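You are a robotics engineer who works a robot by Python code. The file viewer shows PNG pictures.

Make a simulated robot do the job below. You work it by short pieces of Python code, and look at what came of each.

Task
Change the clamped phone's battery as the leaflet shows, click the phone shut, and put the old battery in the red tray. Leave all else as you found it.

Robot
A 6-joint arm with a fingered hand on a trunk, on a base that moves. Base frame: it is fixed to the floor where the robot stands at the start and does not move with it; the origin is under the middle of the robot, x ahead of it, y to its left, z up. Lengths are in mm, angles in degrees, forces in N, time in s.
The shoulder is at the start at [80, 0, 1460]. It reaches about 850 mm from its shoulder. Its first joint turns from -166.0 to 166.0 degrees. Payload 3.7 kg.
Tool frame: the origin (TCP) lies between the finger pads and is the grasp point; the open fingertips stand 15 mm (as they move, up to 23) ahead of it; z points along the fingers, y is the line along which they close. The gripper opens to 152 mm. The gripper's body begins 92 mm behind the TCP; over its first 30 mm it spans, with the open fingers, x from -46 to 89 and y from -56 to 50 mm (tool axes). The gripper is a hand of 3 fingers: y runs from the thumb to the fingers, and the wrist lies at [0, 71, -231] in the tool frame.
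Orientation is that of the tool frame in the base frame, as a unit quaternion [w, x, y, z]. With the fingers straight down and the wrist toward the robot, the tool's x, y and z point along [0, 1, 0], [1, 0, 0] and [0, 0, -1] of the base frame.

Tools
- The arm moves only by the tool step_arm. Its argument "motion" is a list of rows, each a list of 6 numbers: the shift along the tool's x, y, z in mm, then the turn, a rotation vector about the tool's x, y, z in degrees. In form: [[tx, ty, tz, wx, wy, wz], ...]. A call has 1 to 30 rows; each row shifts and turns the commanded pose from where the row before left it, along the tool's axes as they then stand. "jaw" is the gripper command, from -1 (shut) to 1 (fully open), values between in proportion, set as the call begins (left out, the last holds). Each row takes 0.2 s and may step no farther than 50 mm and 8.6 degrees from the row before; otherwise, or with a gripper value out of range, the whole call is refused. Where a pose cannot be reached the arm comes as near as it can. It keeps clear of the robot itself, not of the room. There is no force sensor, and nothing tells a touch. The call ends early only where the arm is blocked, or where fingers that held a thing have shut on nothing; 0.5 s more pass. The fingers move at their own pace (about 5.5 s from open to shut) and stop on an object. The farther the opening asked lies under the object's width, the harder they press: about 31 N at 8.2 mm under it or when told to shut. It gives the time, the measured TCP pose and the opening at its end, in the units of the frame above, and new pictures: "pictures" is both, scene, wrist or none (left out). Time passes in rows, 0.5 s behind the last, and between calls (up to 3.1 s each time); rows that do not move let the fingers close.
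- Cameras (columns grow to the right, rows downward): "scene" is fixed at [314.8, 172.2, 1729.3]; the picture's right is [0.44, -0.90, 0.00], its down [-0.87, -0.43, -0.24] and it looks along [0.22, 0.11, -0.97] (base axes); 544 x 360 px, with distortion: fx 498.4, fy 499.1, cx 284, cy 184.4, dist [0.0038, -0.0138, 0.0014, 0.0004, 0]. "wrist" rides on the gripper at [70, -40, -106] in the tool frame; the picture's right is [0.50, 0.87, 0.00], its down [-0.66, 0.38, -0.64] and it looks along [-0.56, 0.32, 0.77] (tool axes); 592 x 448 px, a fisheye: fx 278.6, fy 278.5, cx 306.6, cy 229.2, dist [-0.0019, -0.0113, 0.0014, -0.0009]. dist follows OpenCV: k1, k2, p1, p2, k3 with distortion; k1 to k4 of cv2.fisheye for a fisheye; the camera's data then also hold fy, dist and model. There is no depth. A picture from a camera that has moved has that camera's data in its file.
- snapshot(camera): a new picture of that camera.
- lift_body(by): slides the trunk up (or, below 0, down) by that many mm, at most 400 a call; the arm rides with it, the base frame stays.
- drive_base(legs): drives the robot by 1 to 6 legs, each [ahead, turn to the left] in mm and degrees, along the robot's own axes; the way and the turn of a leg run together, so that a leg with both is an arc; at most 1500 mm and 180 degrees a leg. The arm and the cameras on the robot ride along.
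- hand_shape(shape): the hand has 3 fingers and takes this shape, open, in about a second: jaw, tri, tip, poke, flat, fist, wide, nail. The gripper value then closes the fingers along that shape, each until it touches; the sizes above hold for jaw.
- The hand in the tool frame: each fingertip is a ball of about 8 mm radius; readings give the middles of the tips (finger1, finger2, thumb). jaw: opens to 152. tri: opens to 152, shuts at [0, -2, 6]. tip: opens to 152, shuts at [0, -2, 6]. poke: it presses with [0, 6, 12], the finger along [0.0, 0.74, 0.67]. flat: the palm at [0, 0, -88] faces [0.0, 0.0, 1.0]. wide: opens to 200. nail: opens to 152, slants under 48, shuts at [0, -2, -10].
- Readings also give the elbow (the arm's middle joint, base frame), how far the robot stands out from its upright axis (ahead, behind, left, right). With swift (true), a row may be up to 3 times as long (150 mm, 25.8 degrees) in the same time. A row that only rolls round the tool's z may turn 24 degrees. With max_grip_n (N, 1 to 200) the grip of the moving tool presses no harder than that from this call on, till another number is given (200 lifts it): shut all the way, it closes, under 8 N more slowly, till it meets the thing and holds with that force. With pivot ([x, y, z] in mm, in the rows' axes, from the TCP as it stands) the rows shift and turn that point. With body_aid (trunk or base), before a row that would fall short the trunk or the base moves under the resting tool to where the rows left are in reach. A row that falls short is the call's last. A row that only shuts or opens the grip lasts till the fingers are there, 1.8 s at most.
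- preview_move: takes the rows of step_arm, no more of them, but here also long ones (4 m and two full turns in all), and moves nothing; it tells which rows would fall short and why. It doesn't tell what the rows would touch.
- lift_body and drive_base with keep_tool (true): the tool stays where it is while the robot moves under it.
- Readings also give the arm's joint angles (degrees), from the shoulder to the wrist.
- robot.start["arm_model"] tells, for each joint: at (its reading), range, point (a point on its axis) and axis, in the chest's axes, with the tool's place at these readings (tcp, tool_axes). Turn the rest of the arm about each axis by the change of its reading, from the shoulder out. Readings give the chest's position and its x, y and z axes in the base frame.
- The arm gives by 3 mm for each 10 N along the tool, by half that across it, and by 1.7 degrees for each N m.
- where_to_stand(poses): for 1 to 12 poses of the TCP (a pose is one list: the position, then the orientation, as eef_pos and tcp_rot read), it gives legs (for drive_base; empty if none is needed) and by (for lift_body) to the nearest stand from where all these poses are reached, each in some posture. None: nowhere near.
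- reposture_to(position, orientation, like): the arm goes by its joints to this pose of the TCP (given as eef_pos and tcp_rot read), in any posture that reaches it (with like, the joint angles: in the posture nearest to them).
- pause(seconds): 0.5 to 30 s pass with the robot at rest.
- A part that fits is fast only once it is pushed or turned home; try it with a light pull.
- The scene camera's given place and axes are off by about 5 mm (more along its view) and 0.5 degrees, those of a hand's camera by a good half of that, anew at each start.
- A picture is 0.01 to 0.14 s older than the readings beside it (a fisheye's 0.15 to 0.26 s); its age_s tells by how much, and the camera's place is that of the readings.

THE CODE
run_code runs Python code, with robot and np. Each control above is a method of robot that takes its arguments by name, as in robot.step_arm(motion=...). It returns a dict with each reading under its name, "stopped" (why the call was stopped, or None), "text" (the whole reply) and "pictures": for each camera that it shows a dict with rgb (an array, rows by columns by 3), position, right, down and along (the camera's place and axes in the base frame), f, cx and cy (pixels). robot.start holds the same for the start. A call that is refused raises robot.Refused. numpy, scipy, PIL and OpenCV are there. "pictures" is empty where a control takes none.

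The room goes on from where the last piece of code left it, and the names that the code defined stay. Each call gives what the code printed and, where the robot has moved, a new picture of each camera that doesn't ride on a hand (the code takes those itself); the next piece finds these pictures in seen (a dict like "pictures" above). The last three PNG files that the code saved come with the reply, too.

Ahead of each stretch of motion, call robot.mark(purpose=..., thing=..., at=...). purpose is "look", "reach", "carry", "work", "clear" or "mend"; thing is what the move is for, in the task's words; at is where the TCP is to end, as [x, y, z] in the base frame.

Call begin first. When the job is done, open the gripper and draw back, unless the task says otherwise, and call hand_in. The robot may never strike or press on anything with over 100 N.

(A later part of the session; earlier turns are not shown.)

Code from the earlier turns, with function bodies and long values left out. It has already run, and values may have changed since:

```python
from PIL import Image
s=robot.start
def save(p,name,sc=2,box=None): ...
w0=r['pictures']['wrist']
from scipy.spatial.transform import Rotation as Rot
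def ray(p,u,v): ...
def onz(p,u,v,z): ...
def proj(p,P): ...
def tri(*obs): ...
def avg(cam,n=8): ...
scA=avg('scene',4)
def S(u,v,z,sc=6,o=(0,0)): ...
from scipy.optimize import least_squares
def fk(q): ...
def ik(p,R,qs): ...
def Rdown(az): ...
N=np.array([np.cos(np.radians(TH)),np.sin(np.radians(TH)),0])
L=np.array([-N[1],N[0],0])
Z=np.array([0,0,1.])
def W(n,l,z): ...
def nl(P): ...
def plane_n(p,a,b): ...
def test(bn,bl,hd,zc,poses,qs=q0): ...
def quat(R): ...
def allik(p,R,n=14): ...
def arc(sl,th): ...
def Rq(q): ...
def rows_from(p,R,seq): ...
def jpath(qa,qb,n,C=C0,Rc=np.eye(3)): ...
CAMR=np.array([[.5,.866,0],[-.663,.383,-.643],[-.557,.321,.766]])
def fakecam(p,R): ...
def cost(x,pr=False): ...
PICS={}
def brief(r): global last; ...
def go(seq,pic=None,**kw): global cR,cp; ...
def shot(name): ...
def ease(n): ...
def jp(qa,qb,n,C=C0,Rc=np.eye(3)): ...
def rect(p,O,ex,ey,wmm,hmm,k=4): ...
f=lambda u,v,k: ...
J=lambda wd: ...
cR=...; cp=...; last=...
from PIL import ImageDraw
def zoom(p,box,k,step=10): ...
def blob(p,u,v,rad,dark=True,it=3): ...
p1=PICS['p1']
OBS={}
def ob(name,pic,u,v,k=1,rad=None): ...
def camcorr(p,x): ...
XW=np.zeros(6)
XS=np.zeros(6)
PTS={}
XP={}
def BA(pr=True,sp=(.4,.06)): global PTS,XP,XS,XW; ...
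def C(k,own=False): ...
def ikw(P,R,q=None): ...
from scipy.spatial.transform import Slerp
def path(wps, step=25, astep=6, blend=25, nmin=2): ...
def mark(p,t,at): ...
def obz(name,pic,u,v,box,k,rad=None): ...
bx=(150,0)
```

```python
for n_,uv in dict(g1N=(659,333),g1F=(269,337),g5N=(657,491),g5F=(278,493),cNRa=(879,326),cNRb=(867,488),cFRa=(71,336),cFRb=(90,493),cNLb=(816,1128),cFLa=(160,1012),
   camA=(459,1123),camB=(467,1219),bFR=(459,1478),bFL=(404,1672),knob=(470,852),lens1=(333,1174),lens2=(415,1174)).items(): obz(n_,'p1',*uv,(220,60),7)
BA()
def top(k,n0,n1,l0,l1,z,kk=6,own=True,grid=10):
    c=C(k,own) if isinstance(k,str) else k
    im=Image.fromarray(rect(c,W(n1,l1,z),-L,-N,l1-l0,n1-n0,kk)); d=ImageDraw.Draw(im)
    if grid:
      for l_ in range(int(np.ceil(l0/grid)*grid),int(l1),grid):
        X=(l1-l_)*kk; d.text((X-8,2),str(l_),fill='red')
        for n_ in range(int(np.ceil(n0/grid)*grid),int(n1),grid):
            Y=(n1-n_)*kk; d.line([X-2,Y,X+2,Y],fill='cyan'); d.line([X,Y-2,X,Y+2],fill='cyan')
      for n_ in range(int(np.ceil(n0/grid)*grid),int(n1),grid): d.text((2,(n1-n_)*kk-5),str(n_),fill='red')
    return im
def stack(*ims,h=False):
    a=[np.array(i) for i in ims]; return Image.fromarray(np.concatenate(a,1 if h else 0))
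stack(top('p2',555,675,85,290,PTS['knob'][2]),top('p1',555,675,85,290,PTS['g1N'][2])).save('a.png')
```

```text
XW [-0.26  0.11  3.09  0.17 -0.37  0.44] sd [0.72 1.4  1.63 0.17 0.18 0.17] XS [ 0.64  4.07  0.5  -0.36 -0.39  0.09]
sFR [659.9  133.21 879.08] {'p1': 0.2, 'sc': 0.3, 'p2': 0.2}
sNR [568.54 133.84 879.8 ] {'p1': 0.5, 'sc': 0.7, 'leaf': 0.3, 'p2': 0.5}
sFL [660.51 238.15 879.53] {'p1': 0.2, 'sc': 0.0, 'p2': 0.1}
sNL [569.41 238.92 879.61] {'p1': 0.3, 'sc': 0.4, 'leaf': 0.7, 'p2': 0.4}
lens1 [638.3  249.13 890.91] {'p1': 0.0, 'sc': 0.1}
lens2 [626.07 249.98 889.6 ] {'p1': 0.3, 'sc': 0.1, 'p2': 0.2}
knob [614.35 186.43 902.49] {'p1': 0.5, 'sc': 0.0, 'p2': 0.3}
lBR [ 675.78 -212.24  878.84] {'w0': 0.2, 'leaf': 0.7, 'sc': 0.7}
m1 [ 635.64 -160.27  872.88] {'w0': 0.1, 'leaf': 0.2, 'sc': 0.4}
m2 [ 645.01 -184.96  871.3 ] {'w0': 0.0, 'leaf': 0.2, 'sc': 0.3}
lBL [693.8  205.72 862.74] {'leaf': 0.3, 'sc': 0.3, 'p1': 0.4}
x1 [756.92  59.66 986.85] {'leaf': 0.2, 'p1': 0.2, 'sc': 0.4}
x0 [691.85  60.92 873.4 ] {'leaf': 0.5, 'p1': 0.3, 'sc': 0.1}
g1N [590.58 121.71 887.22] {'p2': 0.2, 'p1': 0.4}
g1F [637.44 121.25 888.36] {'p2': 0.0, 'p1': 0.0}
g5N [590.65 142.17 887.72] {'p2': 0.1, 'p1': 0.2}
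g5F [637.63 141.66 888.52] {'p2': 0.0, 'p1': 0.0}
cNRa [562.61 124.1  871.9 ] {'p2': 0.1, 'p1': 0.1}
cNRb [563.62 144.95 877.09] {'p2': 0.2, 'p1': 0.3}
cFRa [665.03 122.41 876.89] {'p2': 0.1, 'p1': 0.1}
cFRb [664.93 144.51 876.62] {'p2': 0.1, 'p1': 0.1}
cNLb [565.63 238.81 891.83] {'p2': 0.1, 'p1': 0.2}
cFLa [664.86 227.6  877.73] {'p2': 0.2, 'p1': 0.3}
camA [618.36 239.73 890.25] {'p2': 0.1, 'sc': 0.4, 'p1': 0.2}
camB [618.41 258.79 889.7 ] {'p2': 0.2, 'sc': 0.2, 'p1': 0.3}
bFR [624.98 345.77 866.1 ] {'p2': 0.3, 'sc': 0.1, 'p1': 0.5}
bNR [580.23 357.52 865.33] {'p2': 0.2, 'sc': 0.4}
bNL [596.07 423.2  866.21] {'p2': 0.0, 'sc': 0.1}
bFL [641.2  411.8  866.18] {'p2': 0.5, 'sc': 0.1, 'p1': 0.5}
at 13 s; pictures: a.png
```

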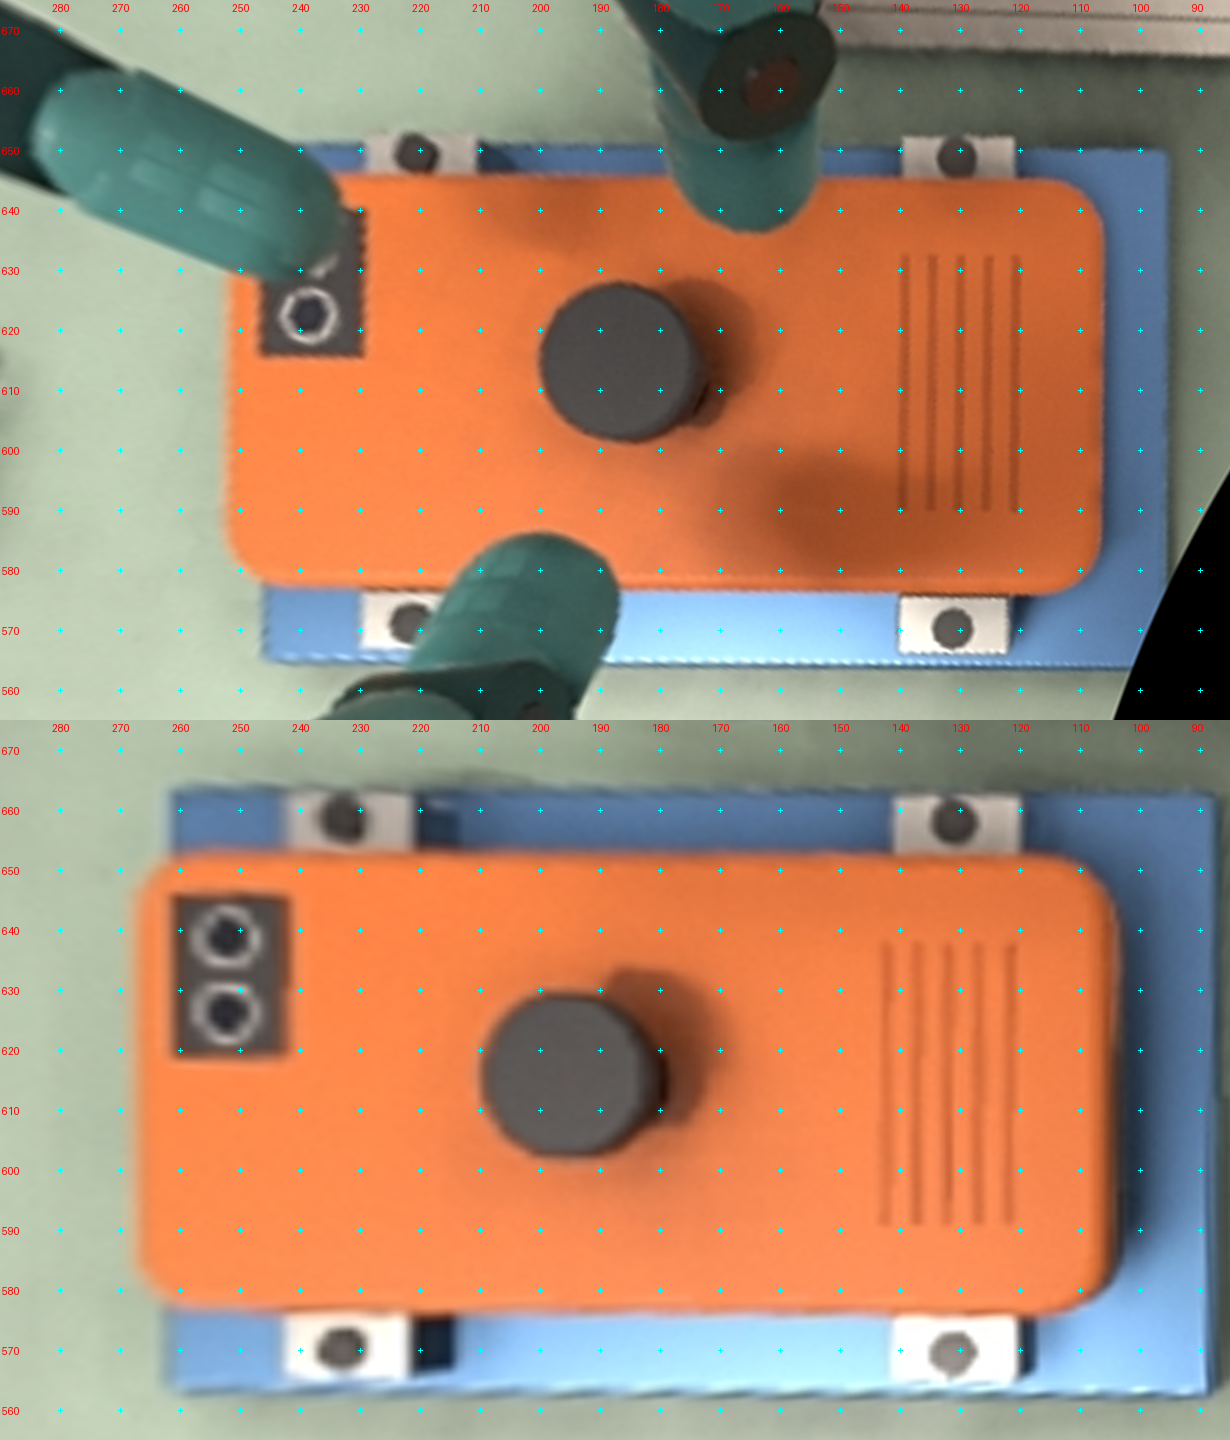

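```python
GROUPS=[['sFR','sNR','sFL','sNL'],['g1N','g1F','g5N','g5F'],['camA','camB'],['lens1','lens2'],['cNRa','cNRb','cFRa','cFRb','cNLb','cFLa'],['bFR','bNR','bNL','bFL'],['lBR','lBL'],['m1','m2']]
EXTRA=[]
def BA(pr=True,sp=(.4,.06),odo=(.01,.001),skip=()):
    global XW,XS,PTS,XP
    O={n:{k:v for k,v in o.items() if k not in skip} for n,o in OBS.items()}
    names=[n for n in O if len(O[n])>1]; pics=sorted({k for n in names for k in O[n] if k!='sc'})
    x0=np.r_[XW,XS,np.zeros(6*len(pics)+3),np.concatenate([tri(*[(PICS[k],*uv) for k,uv in O[n].items()])[0] for n in names])]
    o=15+6*len(pics); G=[[names.index(n) for n in g if n in names] for g in GROUPS]
    def fun(x,det=False):
        cams={k:camcorr(camcorr(PICS[k],x[:6]),x[12+6*i:18+6*i]) for i,k in enumerate(pics)}; cams['sc']=camcorr(PICS['sc'],x[6:12])
        Ro=Rot.from_euler('z',x[o-1],degrees=True)
        for k in ('w0','leaf'):
            if k in cams:
                for a in ('position','right','down','along'): cams[k][a]=Ro.apply(cams[k][a])
                cams[k]['position']+=[x[o-3],x[o-2],0]
        res=[x[:6]/[1,2,2.5,.25,.25,.25],x[6:12]/[4,4,7,.45,.45,.45],(x[12:o-3].reshape(-1,6)/([sp[0]]*3+[sp[1]]*3)).ravel(),x[o-3:o]/[odo[0],odo[0],odo[1]]]
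        P=x[o:].reshape(-1,3); pj={k:proj(c,P) for k,c in cams.items()}
        for g in G:
            if len(g)>1: res.append((P[g,2]-P[g,2].mean())/.15)
        for e_ in EXTRA: res.append(e_(x[:6]))
        for i,n in enumerate(names):
            e={k:(pj[k][i]-uv) for k,uv in O[n].items()}; res+= [v/.4 for v in e.values()]
            if det and (det is True or n in det): print(n,nl(P[i]),{k:round(float(np.linalg.norm(v)),1) for k,v in e.items()})
        return np.concatenate(res)
    r=least_squares(fun,x0,loss='soft_l1',f_scale=2,max_nfev=40); x=r.x
    XW,XS=x[:6],x[6:12]; PTS={n:x[o+3*i:o+3*i+3] for i,n in enumerate(names)}; XP={k:x[12+6*i:18+6*i] for i,k in enumerate(pics)}
    sd=np.sqrt(np.diag(np.linalg.inv(r.jac.T@r.jac)))
    print('cost',round(r.cost,1),'XW',XW,'sd',sd[:6],'XS',XS,'odo',x[o-3:o])
    if pr: fun(x,pr)
key=['knob','g1N','camA','sNR','cNRa','bFR','lBL','m1']
BA(key); print(XP)
BA(key,odo=(6,.5)); print(XP)
BA(key,sp=(.5,.15)); print(XP)
BA(key,skip=('w0','leaf')); print(XP)
```

```text
cost 46.1 XW [-1.12  0.84  4.22  0.2  -0.36  0.34] sd [0.75 1.45 1.69 0.16 0.17 0.17] XS [ 0.99  3.86  4.13 -0.23 -0.46 -0.17] odo [ 0.  0. -0.]
sNR [569.93 134.41 879.61] {'p1': 0.3, 'sc': 0.9, 'leaf': 0.3, 'p2': 0.4}
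knob [615.46 186.76 902.91] {'p1': 0.4, 'sc': 0.1, 'p2': 0.2}
m1 [ 642.59 -160.22  860.43] {'w0': 0.3, 'leaf': 0.3, 'sc': 0.3}
lBL [694.22 205.46 864.62] {'leaf': 0.7, 'sc': 0.4, 'p1': 0.3}
g1N [591.92 122.2  888.75] {'p2': 0.2, 'p1': 0.4}
cNRa [564.64 124.14 876.86] {'p2': 0.4, 'p1': 0.7}
camA [619.46 240.25 890.08] {'p2': 0.1, 'sc': 0.4, 'p1': 0.2}
bFR [625.84 345.96 865.94] {'p2': 0.2, 'sc': 0.2, 'p1': 0.5}
{'leaf': array([-0.05,  0.4 , -0.07, -0.06, -0.05,  0.11]), 'p1': array([-0.34, -0.43,  0.35,  0.12, -0.06,  0.05]), 'p2': array([ 0.34,  0.2 , -0.34, -0.03,  0.17, -0.15]), 'w0': array([-0.11, -0.14,  0.15,  0.01, -0.02, -0.02])}
cost 38.6 XW [-1.11  0.44  3.58  0.04 -0.17  0.24] sd [0.78 1.72 1.79 0.16 0.19 0.16] XS [ 0.95  3.48  3.55 -0.31 -0.47 -0.04] odo [-3.51  6.49 -0.7 ]
sNR [569.51 134.28 880.48] {'p1': 0.5, 'sc': 0.6, 'leaf': 0.1, 'p2': 0.3}
knob [614.98 186.89 903.06] {'p1': 0.4, 'sc': 0.0, 'p2': 0.2}
m1 [ 640.8  -160.04  859.98] {'w0': 0.4, 'leaf': 0.2, 'sc': 0.4}
lBL [693.77 205.65 864.91] {'leaf': 0.6, 'sc': 0.4, 'p1': 0.3}
g1N [591.52 122.12 889.12] {'p2': 0.2, 'p1': 0.4}
cNRa [564.24 124.03 877.35] {'p2': 0.4, 'p1': 0.7}
camA [618.79 240.23 890.78] {'p2': 0.1, 'sc': 0.4, 'p1': 0.2}
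bFR [624.88 345.56 867.42] {'p2': 0.3, 'sc': 0.1, 'p1': 0.5}
{'leaf': array([-0.02,  0.43, -0.08, -0.06,  0.  ,  0.03]), 'p1': array([-0.41, -0.54,  0.36,  0.11, -0.1 ,  0.09]), 'p2': array([ 0.39,  0.24, -0.38, -0.03,  0.13, -0.09]), 'w0': array([-0.12, -0.15,  0.17,  0.  , -0.02, -0.02])}
cost 30.2 XW [-0.94  2.03  2.4   0.07 -0.3   0.16] sd [0.77 1.61 1.76 0.17 0.2  0.18] XS [ 1.23  3.13  2.44 -0.24 -0.48 -0.25] odo [ 0. -0. -0.]
sNR [570.04 134.19 882.59] {'p1': 0.3, 'sc': 0.7, 'leaf': 0.1, 'p2': 0.3}
knob [615.24 186.79 905.35] {'p1': 0.4, 'sc': 0.1, 'p2': 0.2}
m1 [ 643.   -160.    861.25] {'w0': 0.3, 'leaf': 0.2, 'sc': 0.3}
lBL [694.06 205.78 867.11] {'leaf': 0.4, 'sc': 0.4, 'p1': 0.2}
g1N [592.   122.06 891.97] {'p2': 0.2, 'p1': 0.3}
cNRa [564.87 123.9  879.88] {'p2': 0.4, 'p1': 0.6}
camA [619.03 240.27 892.64] {'p2': 0.1, 'sc': 0.4, 'p1': 0.3}
bFR [624.97 345.62 869.02] {'p2': 0.2, 'sc': 0.1, 'p1': 0.4}
{'leaf': array([-0.02,  0.21, -0.12, -0.13, -0.15,  0.38]), 'p1': array([-0.28, -0.06,  0.55,  0.26, -0.09,  0.06]), 'p2': array([ 0.11,  0.06, -0.51, -0.06,  0.25, -0.25]), 'w0': array([-0.03, -0.09,  0.18,  0.  , -0.06, -0.05])}
cost 20.7 XW [-0.32 -0.87 -0.2   0.19  0.08  0.18] sd [0.9  1.75 2.06 0.2  0.2  0.22] XS [-0.24  3.59 -9.82 -0.48 -0.11 -0.17] odo [ 0. -0. -0.]
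sNR [567.04 131.2  880.72] {'p1': 0.5, 'sc': 0.4, 'p2': 0.3}
knob [612.91 184.64 903.07] {'p1': 0.4, 'sc': 0.0, 'p2': 0.3}
lBL [691.92 203.44 865.23] {'sc': 0.3, 'p1': 0.2}
g1N [589.36 119.01 889.36] {'p2': 0.3, 'p1': 0.4}
cNRa [561.77 120.83 877.53] {'p2': 0.3, 'p1': 0.6}
camA [616.53 238.5  890.64] {'p2': 0.1, 'sc': 0.5, 'p1': 0.2}
bFR [622.23 344.79 866.95] {'p2': 0.3, 'sc': 0.1, 'p1': 0.4}
{'p1': array([-0.1 , -0.18,  0.23,  0.04, -0.07,  0.13]), 'p2': array([ 0.05,  0.14, -0.24, -0.02,  0.08, -0.1 ])}
at 13 s; pictures: none, as the robot has not moved
```

```python
from scipy.ndimage import map_coordinates
def circ3(c,P,Rr,n=60):
    o=c['position']; d=P-o; D=np.linalg.norm(d); d/=D; a=np.cross(c['down'],d); a/=np.linalg.norm(a); b_=np.cross(d,a); t=np.linspace(0,2*np.pi,n,endpoint=False); sn=Rr/D
    return proj(c,o+100*(np.sqrt(1-sn*sn)*d+sn*(np.cos(t)[:,None]*a+np.sin(t)[:,None]*b_)))
tiles=[]
for k in ('w0','p1','p2'):
    row=[]; p=PICS[k]; tips=p.get('tips',np.array(s['fingertips'])); p['tips']=tips
    for t in tips:
        P=p['tcp']+p['R']@t; u,v=proj(p,P).astype(int); box=(u-30,v-30,u+30,v+30)
        im=zoom(p,box,8,100); d=ImageDraw.Draw(im)
        for c,col in ((p,'red'),(camcorr(p,np.array([-1.1,.8,4.2,.2,-.36,.34])),'yellow')):
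            for x,y in (circ3(c,P,8.5)-box[:2]+.5)*8: d.ellipse([x-1,y-1,x+1,y+1],fill=col)
        row.append(im)
    tiles.append(stack(*row,h=True))
stack(*tiles).save('a.png')
```

```text
at 13 s; pictures: a.png
```

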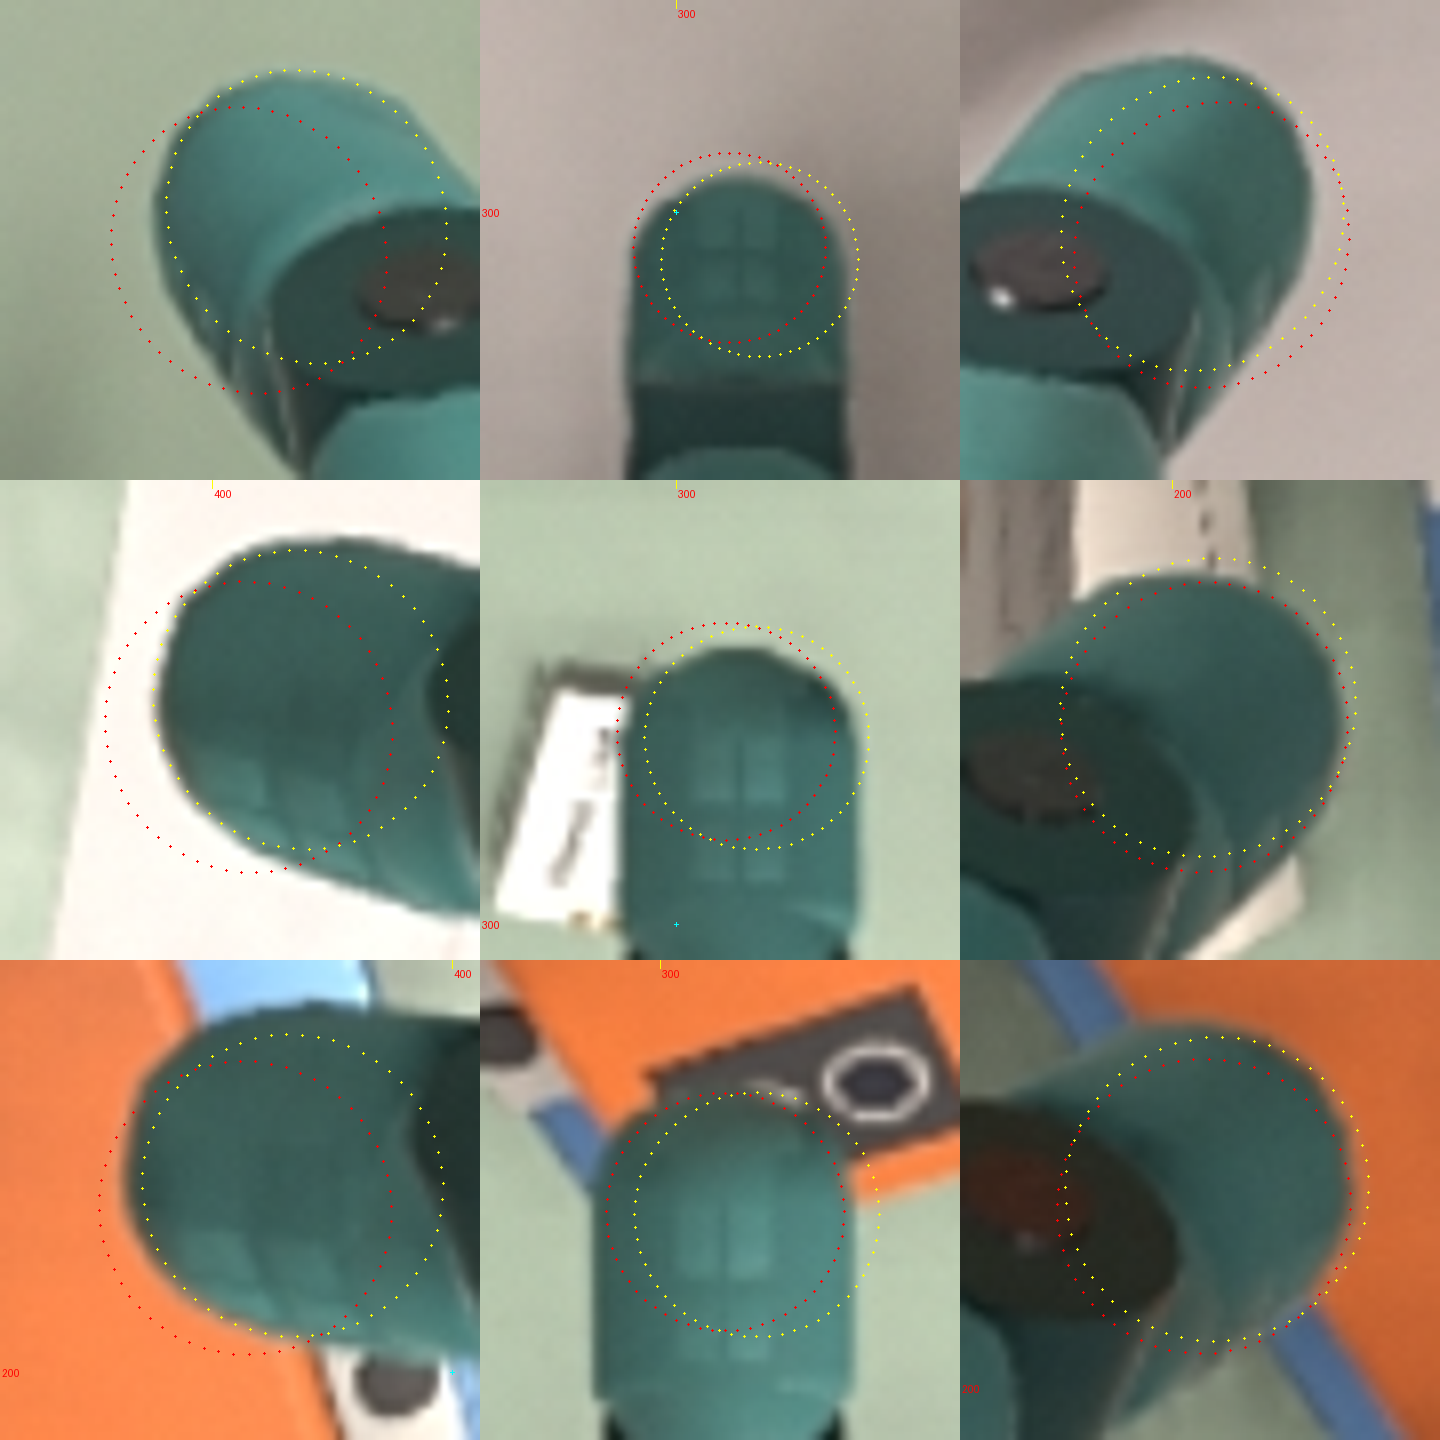

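```python
TC=dict(w0); Rs_=Rq(s['tcp_rot'])
pp=PICS['p2']; TC['position']=pp['R'].T@(pp['position']-pp['tcp'])
for a in ('right','down','along'): TC[a]=pp['R'].T@pp[a]
print(TC['position'],TC['right'],TC['along'])
symP=np.array([[-72.75,42,6],[-31.2,18,6]])
EXTRA[:]=[lambda x:(proj(camcorr(TC,x),symP)[:,0]-[307.75,308.0])/.4]
BA(key,sp=(.4,.1),odo=(2,.2))
K=PTS['knob'].copy(); K[2]=904.8
go(path([(K,Rdown(150))],step=8),'p3',jaw=J(42))
zoom(PICS['p3'],(120,0,500,340),4,20).save('a.png')
```

```text
[  69.21  -40.1  -104.18] [0.5  0.87 0.  ] [-0.56  0.32  0.76]
cost 35.3 XW [-0.41  0.3   3.42  0.03 -0.1   0.07] sd [0.48 1.61 1.77 0.17 0.16 0.11] XS [ 1.54  3.96  0.79 -0.3  -0.47 -0.33] odo [-1.11  0.96 -0.35]
sNR [568.84 134.07 879.54] {'p1': 0.3, 'sc': 0.7, 'leaf': 0.2, 'p2': 0.3}
knob [614.23 187.03 902.49] {'p1': 0.4, 'sc': 0.1, 'p2': 0.2}
m1 [ 642.12 -161.24  859.45] {'w0': 0.3, 'leaf': 0.2, 'sc': 0.3}
lBL [693.18 206.06 864.42] {'leaf': 0.5, 'sc': 0.5, 'p1': 0.3}
g1N [590.98 121.92 888.81] {'p2': 0.2, 'p1': 0.3}
cNRa [563.64 123.73 876.74] {'p2': 0.4, 'p1': 0.6}
camA [617.87 240.67 889.96] {'p2': 0.1, 'sc': 0.4, 'p1': 0.2}
bFR [623.55 346.35 866.48] {'p2': 0.3, 'sc': 0.1, 'p1': 0.4}
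t 14.2 nl [614.47 187.7  907.8 ] err [0.24 0.67 3.  ] [-0.11 -0.01  0.26] grip 41.4 tips [[23.9, 14.0, 6.2], [-23.9, 14.0, 5.5], [0.0, -28.7, 5.4]] q [-5.9, -2.0, 0.0, 103.9, -40.9, -100.9, -95.6] chest [249.3, 132.8, 1459.6]
at 14 s; pictures: scene, a.png
```

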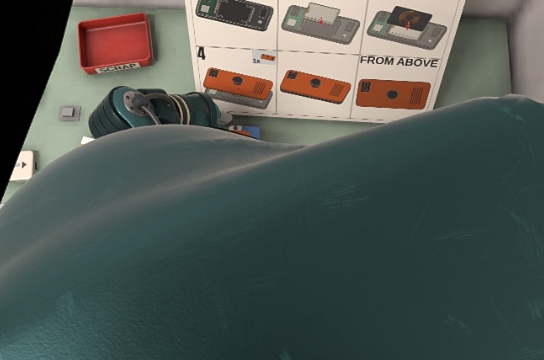

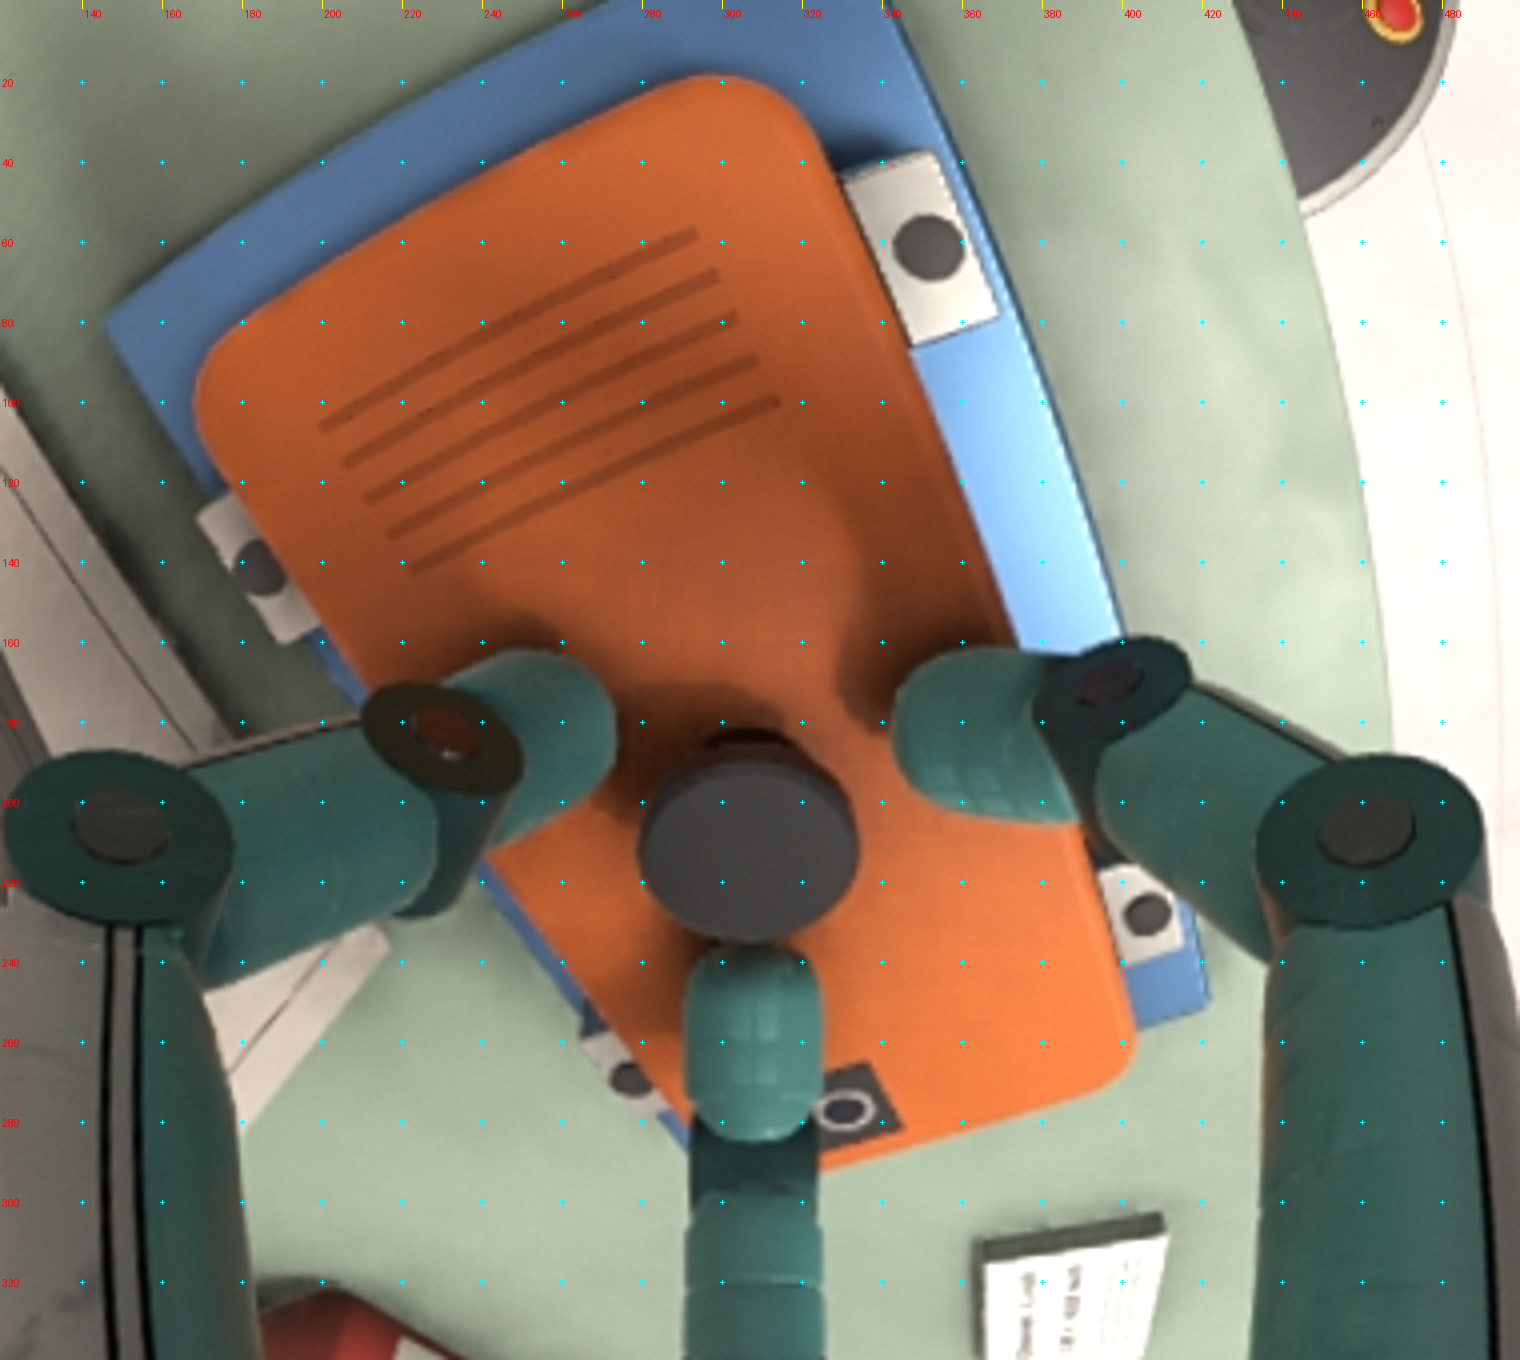

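```python
r=robot.snapshot(camera='wrist'); print(r.keys()); print(r['text'])
for k in ('w0','leaf','p1','p2','p3'):
    p=PICS[k]; A=np.array([p['right'],p['down'],p['along']]).T
    print(k,p['R'].T@(p['position']-p['tcp']),np.degrees(Rot.from_matrix(p['R'].T@A@CAMR).as_rotvec()),nl(p['tcp']))
for i in range(3): print(robot.snapshot(camera='wrist')['pictures']['wrist']['position'])
for n_,uv in dict(sNR=(929,248),sFR=(259,568),sFL=(633,1079),sNL=(1148,915),lens2=(845,1110),knob=(749,857),
   g1N=(697,232),g1F=(320,428),g5N=(779,400),g5F=(412,571),cNRa=(933,149),cNRb=(998,316),cFRa=(196,515),cFRb=(284,645),cNLb=(1183,948),cFLa=(579,1042),
   camA=(869,1061),camB=(905,1129),bFR=(984,1263),bNR=(1168,1234)).items(): obz(n_,'p3',*uv,(120,0),4)
BA(True,sp=(.5,.1),odo=(2,.2)); print(XP)
```

```text
dict_keys(['stopped', 'text', 'taken', 'pictures'])
taken
w0 [  69.85  -40.45 -106.14] [-0.2  -0.15  0.05] [ 496.05 -265.62  980.4 ]
leaf [  70.44  -39.14 -104.52] [ 0.07 -0.11 -0.05] [ 601.35 -112.95 1105.3 ]
p1 [  69.5   -39.51 -106.75] [ 0.02 -0.04 -0.06] [ 595.8   138.65 1014.8 ]
p2 [  69.21  -40.1  -104.18] [-0.03 -0.1  -0.05] [613.11 185.13 939.3 ]
p3 [  71.57  -39.98 -103.56] [-0.13 -0.07  0.11] [614.47 187.7  907.8 ]
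[ 484.1  339.6 1011.5]
[ 484.1  339.6 1011.5]
[ 484.1  339.6 1011.5]
cost 43.1 XW [-0.49  0.62  3.48  0.08 -0.07  0.09] sd [0.46 1.62 1.77 0.16 0.15 0.12] XS [ 1.73  3.49  1.77 -0.33 -0.49 -0.4 ] odo [-1.06  1.19 -0.31]
sFR [659.71 134.19 880.34] {'p1': 0.2, 'sc': 0.4, 'p2': 0.1, 'p3': 0.2}
sNR [568.66 134.13 880.32] {'p1': 0.2, 'sc': 0.7, 'leaf': 0.2, 'p2': 0.3, 'p3': 0.0}
sFL [659.33 239.13 880.32] {'p1': 0.3, 'sc': 0.1, 'p2': 0.2, 'p3': 0.3}
sNL [568.49 238.99 880.33] {'p1': 0.1, 'sc': 0.4, 'leaf': 0.5, 'p2': 0.4, 'p3': 0.2}
lens1 [637.5  250.53 890.53] {'p1': 0.2, 'sc': 0.2}
lens2 [624.88 250.41 890.51] {'p1': 0.2, 'sc': 0.2, 'p2': 0.2, 'p3': 0.2}
knob [613.51 186.06 905.48] {'p1': 0.7, 'sc': 0.4, 'p2': 0.2, 'p3': 0.4}
lBR [ 685.29 -215.2   864.98] {'w0': 0.5, 'leaf': 0.8, 'sc': 0.6}
m1 [ 642.2  -160.6   859.87] {'w0': 0.3, 'leaf': 0.2, 'sc': 0.3}
m2 [ 651.24 -186.35  859.85] {'w0': 0.2, 'leaf': 0.1, 'sc': 0.2}
lBL [692.64 206.17 864.94] {'leaf': 0.5, 'sc': 0.4, 'p1': 0.2}
x1 [758.22  61.76 986.45] {'leaf': 0.5, 'p1': 0.3, 'sc': 0.2}
x0 [692.9   62.55 872.47] {'leaf': 0.4, 'p1': 0.2, 'sc': 0.1}
g1N [590.76 122.06 889.6 ] {'p2': 0.2, 'p1': 0.3, 'p3': 0.1}
g1F [637.44 122.1  889.61] {'p2': 0.1, 'p1': 0.2, 'p3': 0.1}
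g5N [590.64 142.47 889.6 ] {'p2': 0.3, 'p1': 0.2, 'p3': 0.2}
g5F [637.33 142.53 889.59] {'p2': 0.3, 'p1': 0.0, 'p3': 0.3}
cNRa [563.6  123.59 878.37] {'p2': 0.6, 'p1': 0.6, 'p3': 0.2}
cNRb [563.83 144.91 878.39] {'p2': 0.2, 'p1': 0.5, 'p3': 0.2}
cFRa [664.66 123.5  878.38] {'p2': 0.1, 'p1': 0.2, 'p3': 0.2}
cFRb [664.44 145.5  878.39] {'p2': 0.2, 'p1': 0.0, 'p3': 0.2}
cNLb [563.34 250.49 878.39] {'p2': 0.2, 'p1': 0.6, 'p3': 0.5}
cFLa [664.12 228.79 878.4 ] {'p2': 0.3, 'p1': 0.2, 'p3': 0.2}
camA [617.32 240.6  890.56] {'p2': 0.3, 'sc': 0.4, 'p1': 0.4, 'p3': 0.3}
camB [617.26 259.24 890.56] {'p2': 0.2, 'sc': 0.1, 'p1': 0.2, 'p3': 0.0}
bFR [622.96 346.09 866.98] {'p2': 0.2, 'sc': 0.1, 'p1': 0.5, 'p3': 0.2}
bNR [578.18 356.83 866.97] {'p2': 0.2, 'sc': 0.4, 'p3': 0.1}
bNL [593.33 423.25 866.99] {'p2': 0.2, 'sc': 0.2}
bFL [638.65 412.26 866.99] {'p2': 0.3, 'sc': 0.1, 'p1': 0.3}
{'leaf': array([-0.04,  0.58, -0.11, -0.15, -0.04,  0.17]), 'p1': array([-0.3 , -0.11,  0.48,  0.17, -0.08,  0.06]), 'p2': array([ 0.42,  0.09, -0.69, -0.01,  0.21, -0.22]), 'p3': array([-0.31, -0.19,  0.16, -0.01, -0.03,  0.04]), 'w0': array([-0.18, -0.27,  0.2 ,  0.02, -0.05, -0.06])}
at 14 s; pictures: none, as the robot has not moved
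```

```python
CAMP=np.array([69.8,-40.3,-106.2]); a_=np.radians(40.05); hz=np.array([-np.sqrt(3)/2,.5,0])
CAMR=np.array([[.5,np.sqrt(3)/2,0],hz*np.cos(a_)-Z*np.sin(a_),hz*np.sin(a_)+Z*np.cos(a_)])
def shot(name):
    robot.snapshot(camera='wrist')
    p=avg('wrist',3); A=np.array([p['right'],p['down'],p['along']]).T
    p['R']=Rot.from_matrix(A@CAMR).as_matrix(); p['tcp']=p['position']-p['R']@CAMP
    p['tips']=np.array(last['fingertips']); p['cp']=cp.copy(); p['cR']=cR.copy(); PICS[name]=p
    print('   pic',name,'tcp',nl(p['tcp']),'err',nl(p['tcp']-cp),nl(np.degrees(Rot.from_matrix(p['R']@cR.T).as_rotvec())))
    return p
def hold(n): return [(cp.copy(),cR.copy())]*n
go(hold(1),'p4',jaw=-1)
zoom(PICS['p4'],(120,0,500,340),4,20).save('a.png')
```

```text
t 15.7 nl [616.73 186.15 906.7 ] err [ 2.5  -0.88  1.9 ] [-0.2  -0.25  0.1 ] grip 19.5 tips [[15.9, 9.6, 6.5], [-14.2, 8.5, 6.1], [-0.5, -15.6, 6.1]] q [-5.9, -2.0, 0.0, 103.8, -41.2, -100.8, -95.6] chest [249.6, 134.1, 1459.6]  
   pic p4 tcp [614.81 187.2  907.14] err [0.59 0.17 2.34] [-0.22 -0.22  0.01]
at 16 s; pictures: scene, a.png
```

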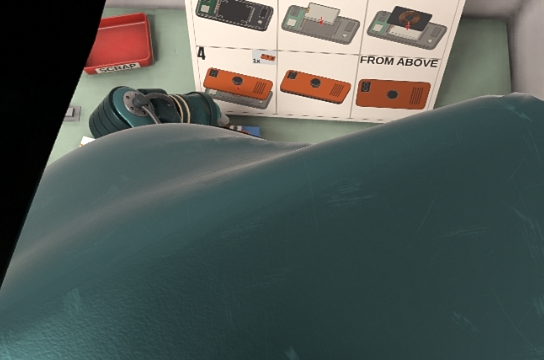

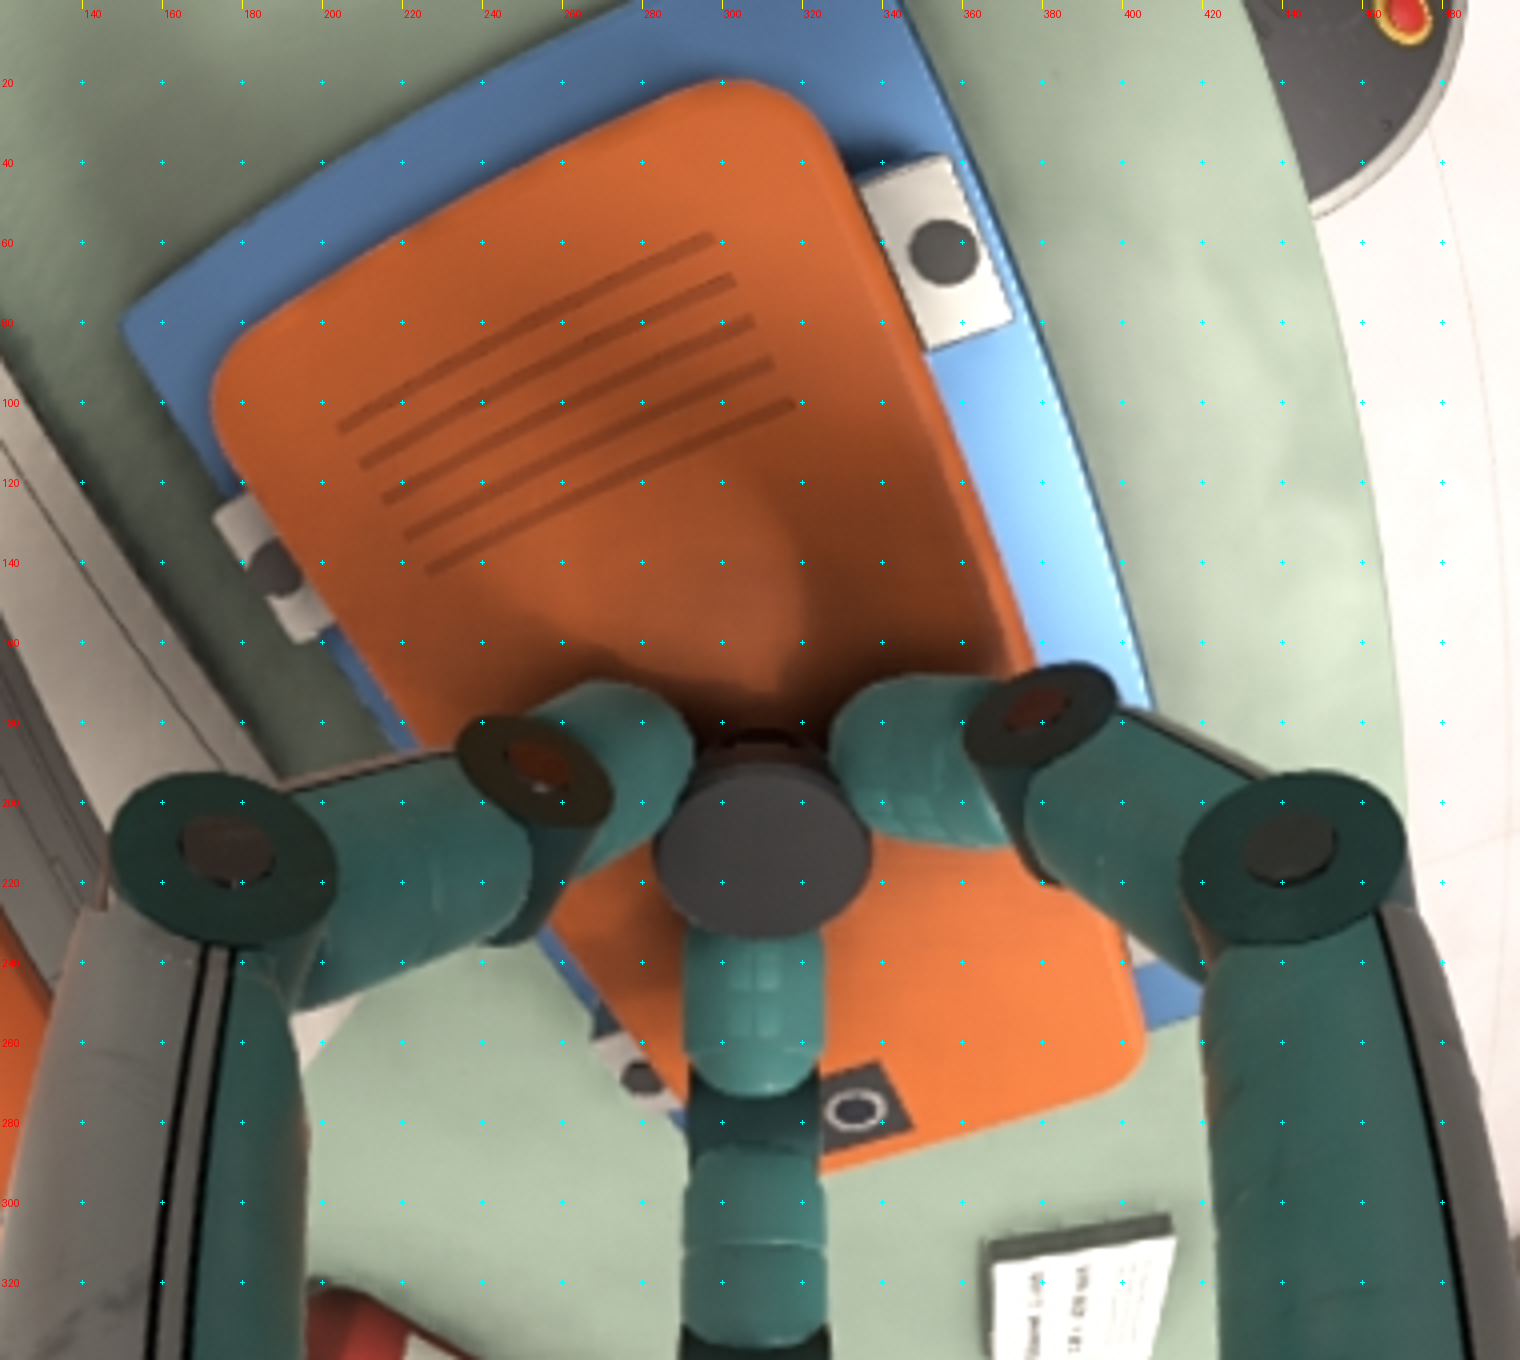

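```python
KG=cp.copy()
mark('work',"phone's back cover",KG+16*Z)
go(path([(KG+16*Z,cR)],step=2.7),'p5')
zoom(PICS['p5'],(120,0,500,340),3,20).save('a.png')
```

```text
t 17.2 nl [614.05 188.98 921.7 ] err [-0.18  1.95  0.9 ] [-0.11 -0.01  0.26] grip 19.6 tips [[15.9, 9.6, 6.5], [-14.2, 8.5, 6.1], [-0.1, -15.5, 4.7]] q [-6.0, -1.7, 0.0, 106.9, -41.4, -103.3, -97.8] chest [248.3, 134.3, 1460.9]  
   pic p5 tcp [613.09 188.49 920.55] err [-1.13  1.46 -0.25] [ 0.03 -0.02  0.28]
at 17 s; pictures: scene, a.png
```

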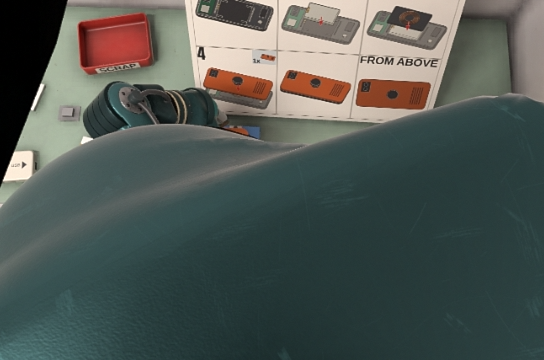

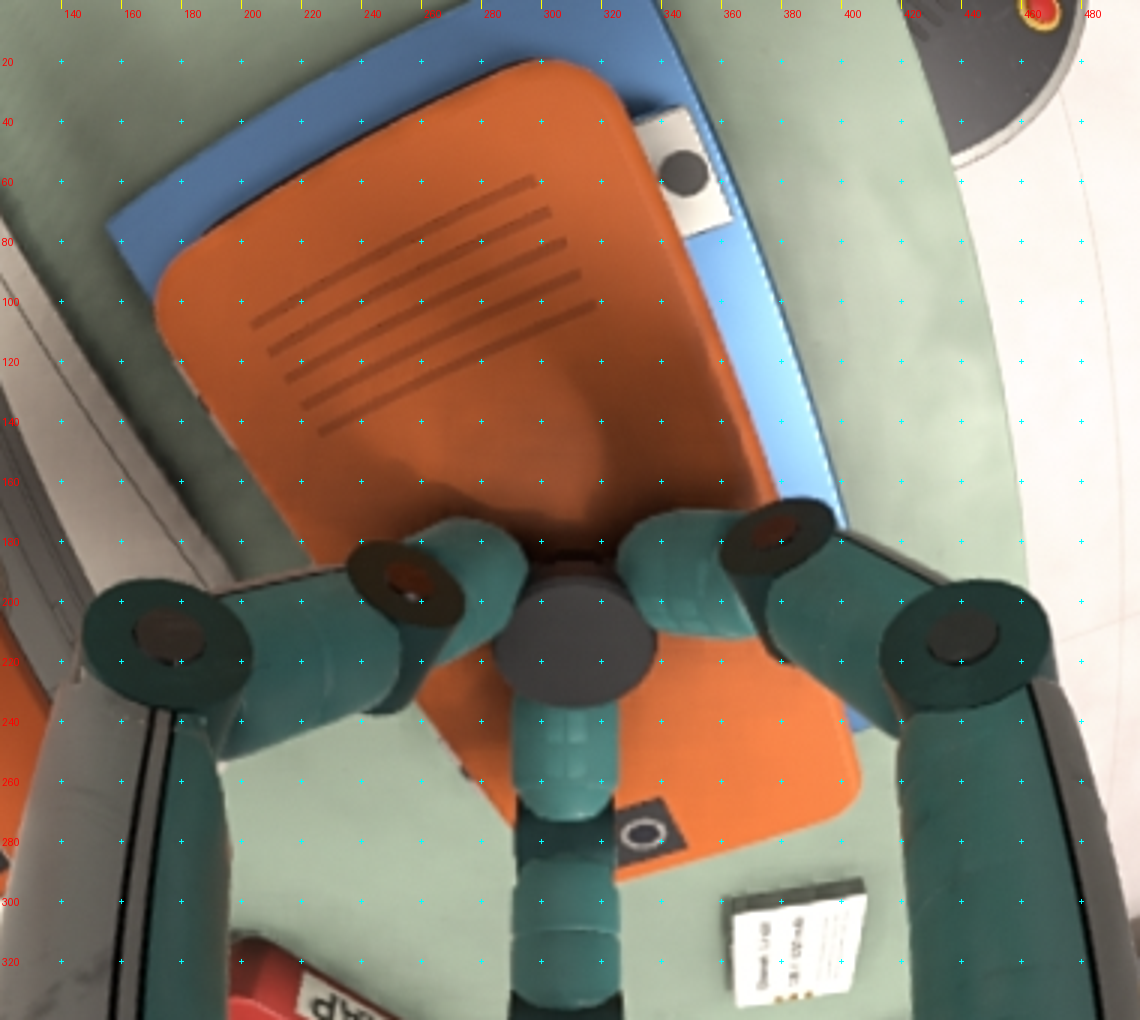

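```python
CV=W(590,-135,885)
mark('carry',"phone's back cover",CV)
seq=path([(KG+36*Z,cR),(W(600,-110,930),cR),(CV+22*Z,cR),(CV,cR)],step=22,blend=30)
pv=robot.preview_move(motion=rows_from(cp,cR,seq))['text']; print(pv)
if 'every row' in pv:
    go(seq,'c1'); zoom(PICS['c1'],(60,0,540,448),3,20).save('a.png')
    sc1=avg('scene',3); save(sc1,'b.png',8,(130,100,290,200))
```

```text
every row is in reach
fingertips at the last pose, as now bent (base frame): [[578.0, 108.0, 880.0], [594.0, 135.0, 880.0], [608.0, 109.0, 881.0]]
t 21.3 nl [ 589.23 -135.25  885.6 ] err [-0.77 -0.25  0.6 ] [-0.02  0.23  0.26] grip 19.6 tips [[15.9, 9.6, 6.5], [-14.2, 8.5, 6.1], [-0.5, -15.6, 6.0]] q [68.7, -9.1, 0.0, 106.4, -13.5, -59.5, -159.0] chest [248.7, 134.2, 1460.9]  
   pic c1 tcp [ 590.22 -134.    884.16] err [ 0.22  1.   -0.84] [-0.04 -0.03  0.06]
at 21 s; pictures: scene, a.png, b.png
```

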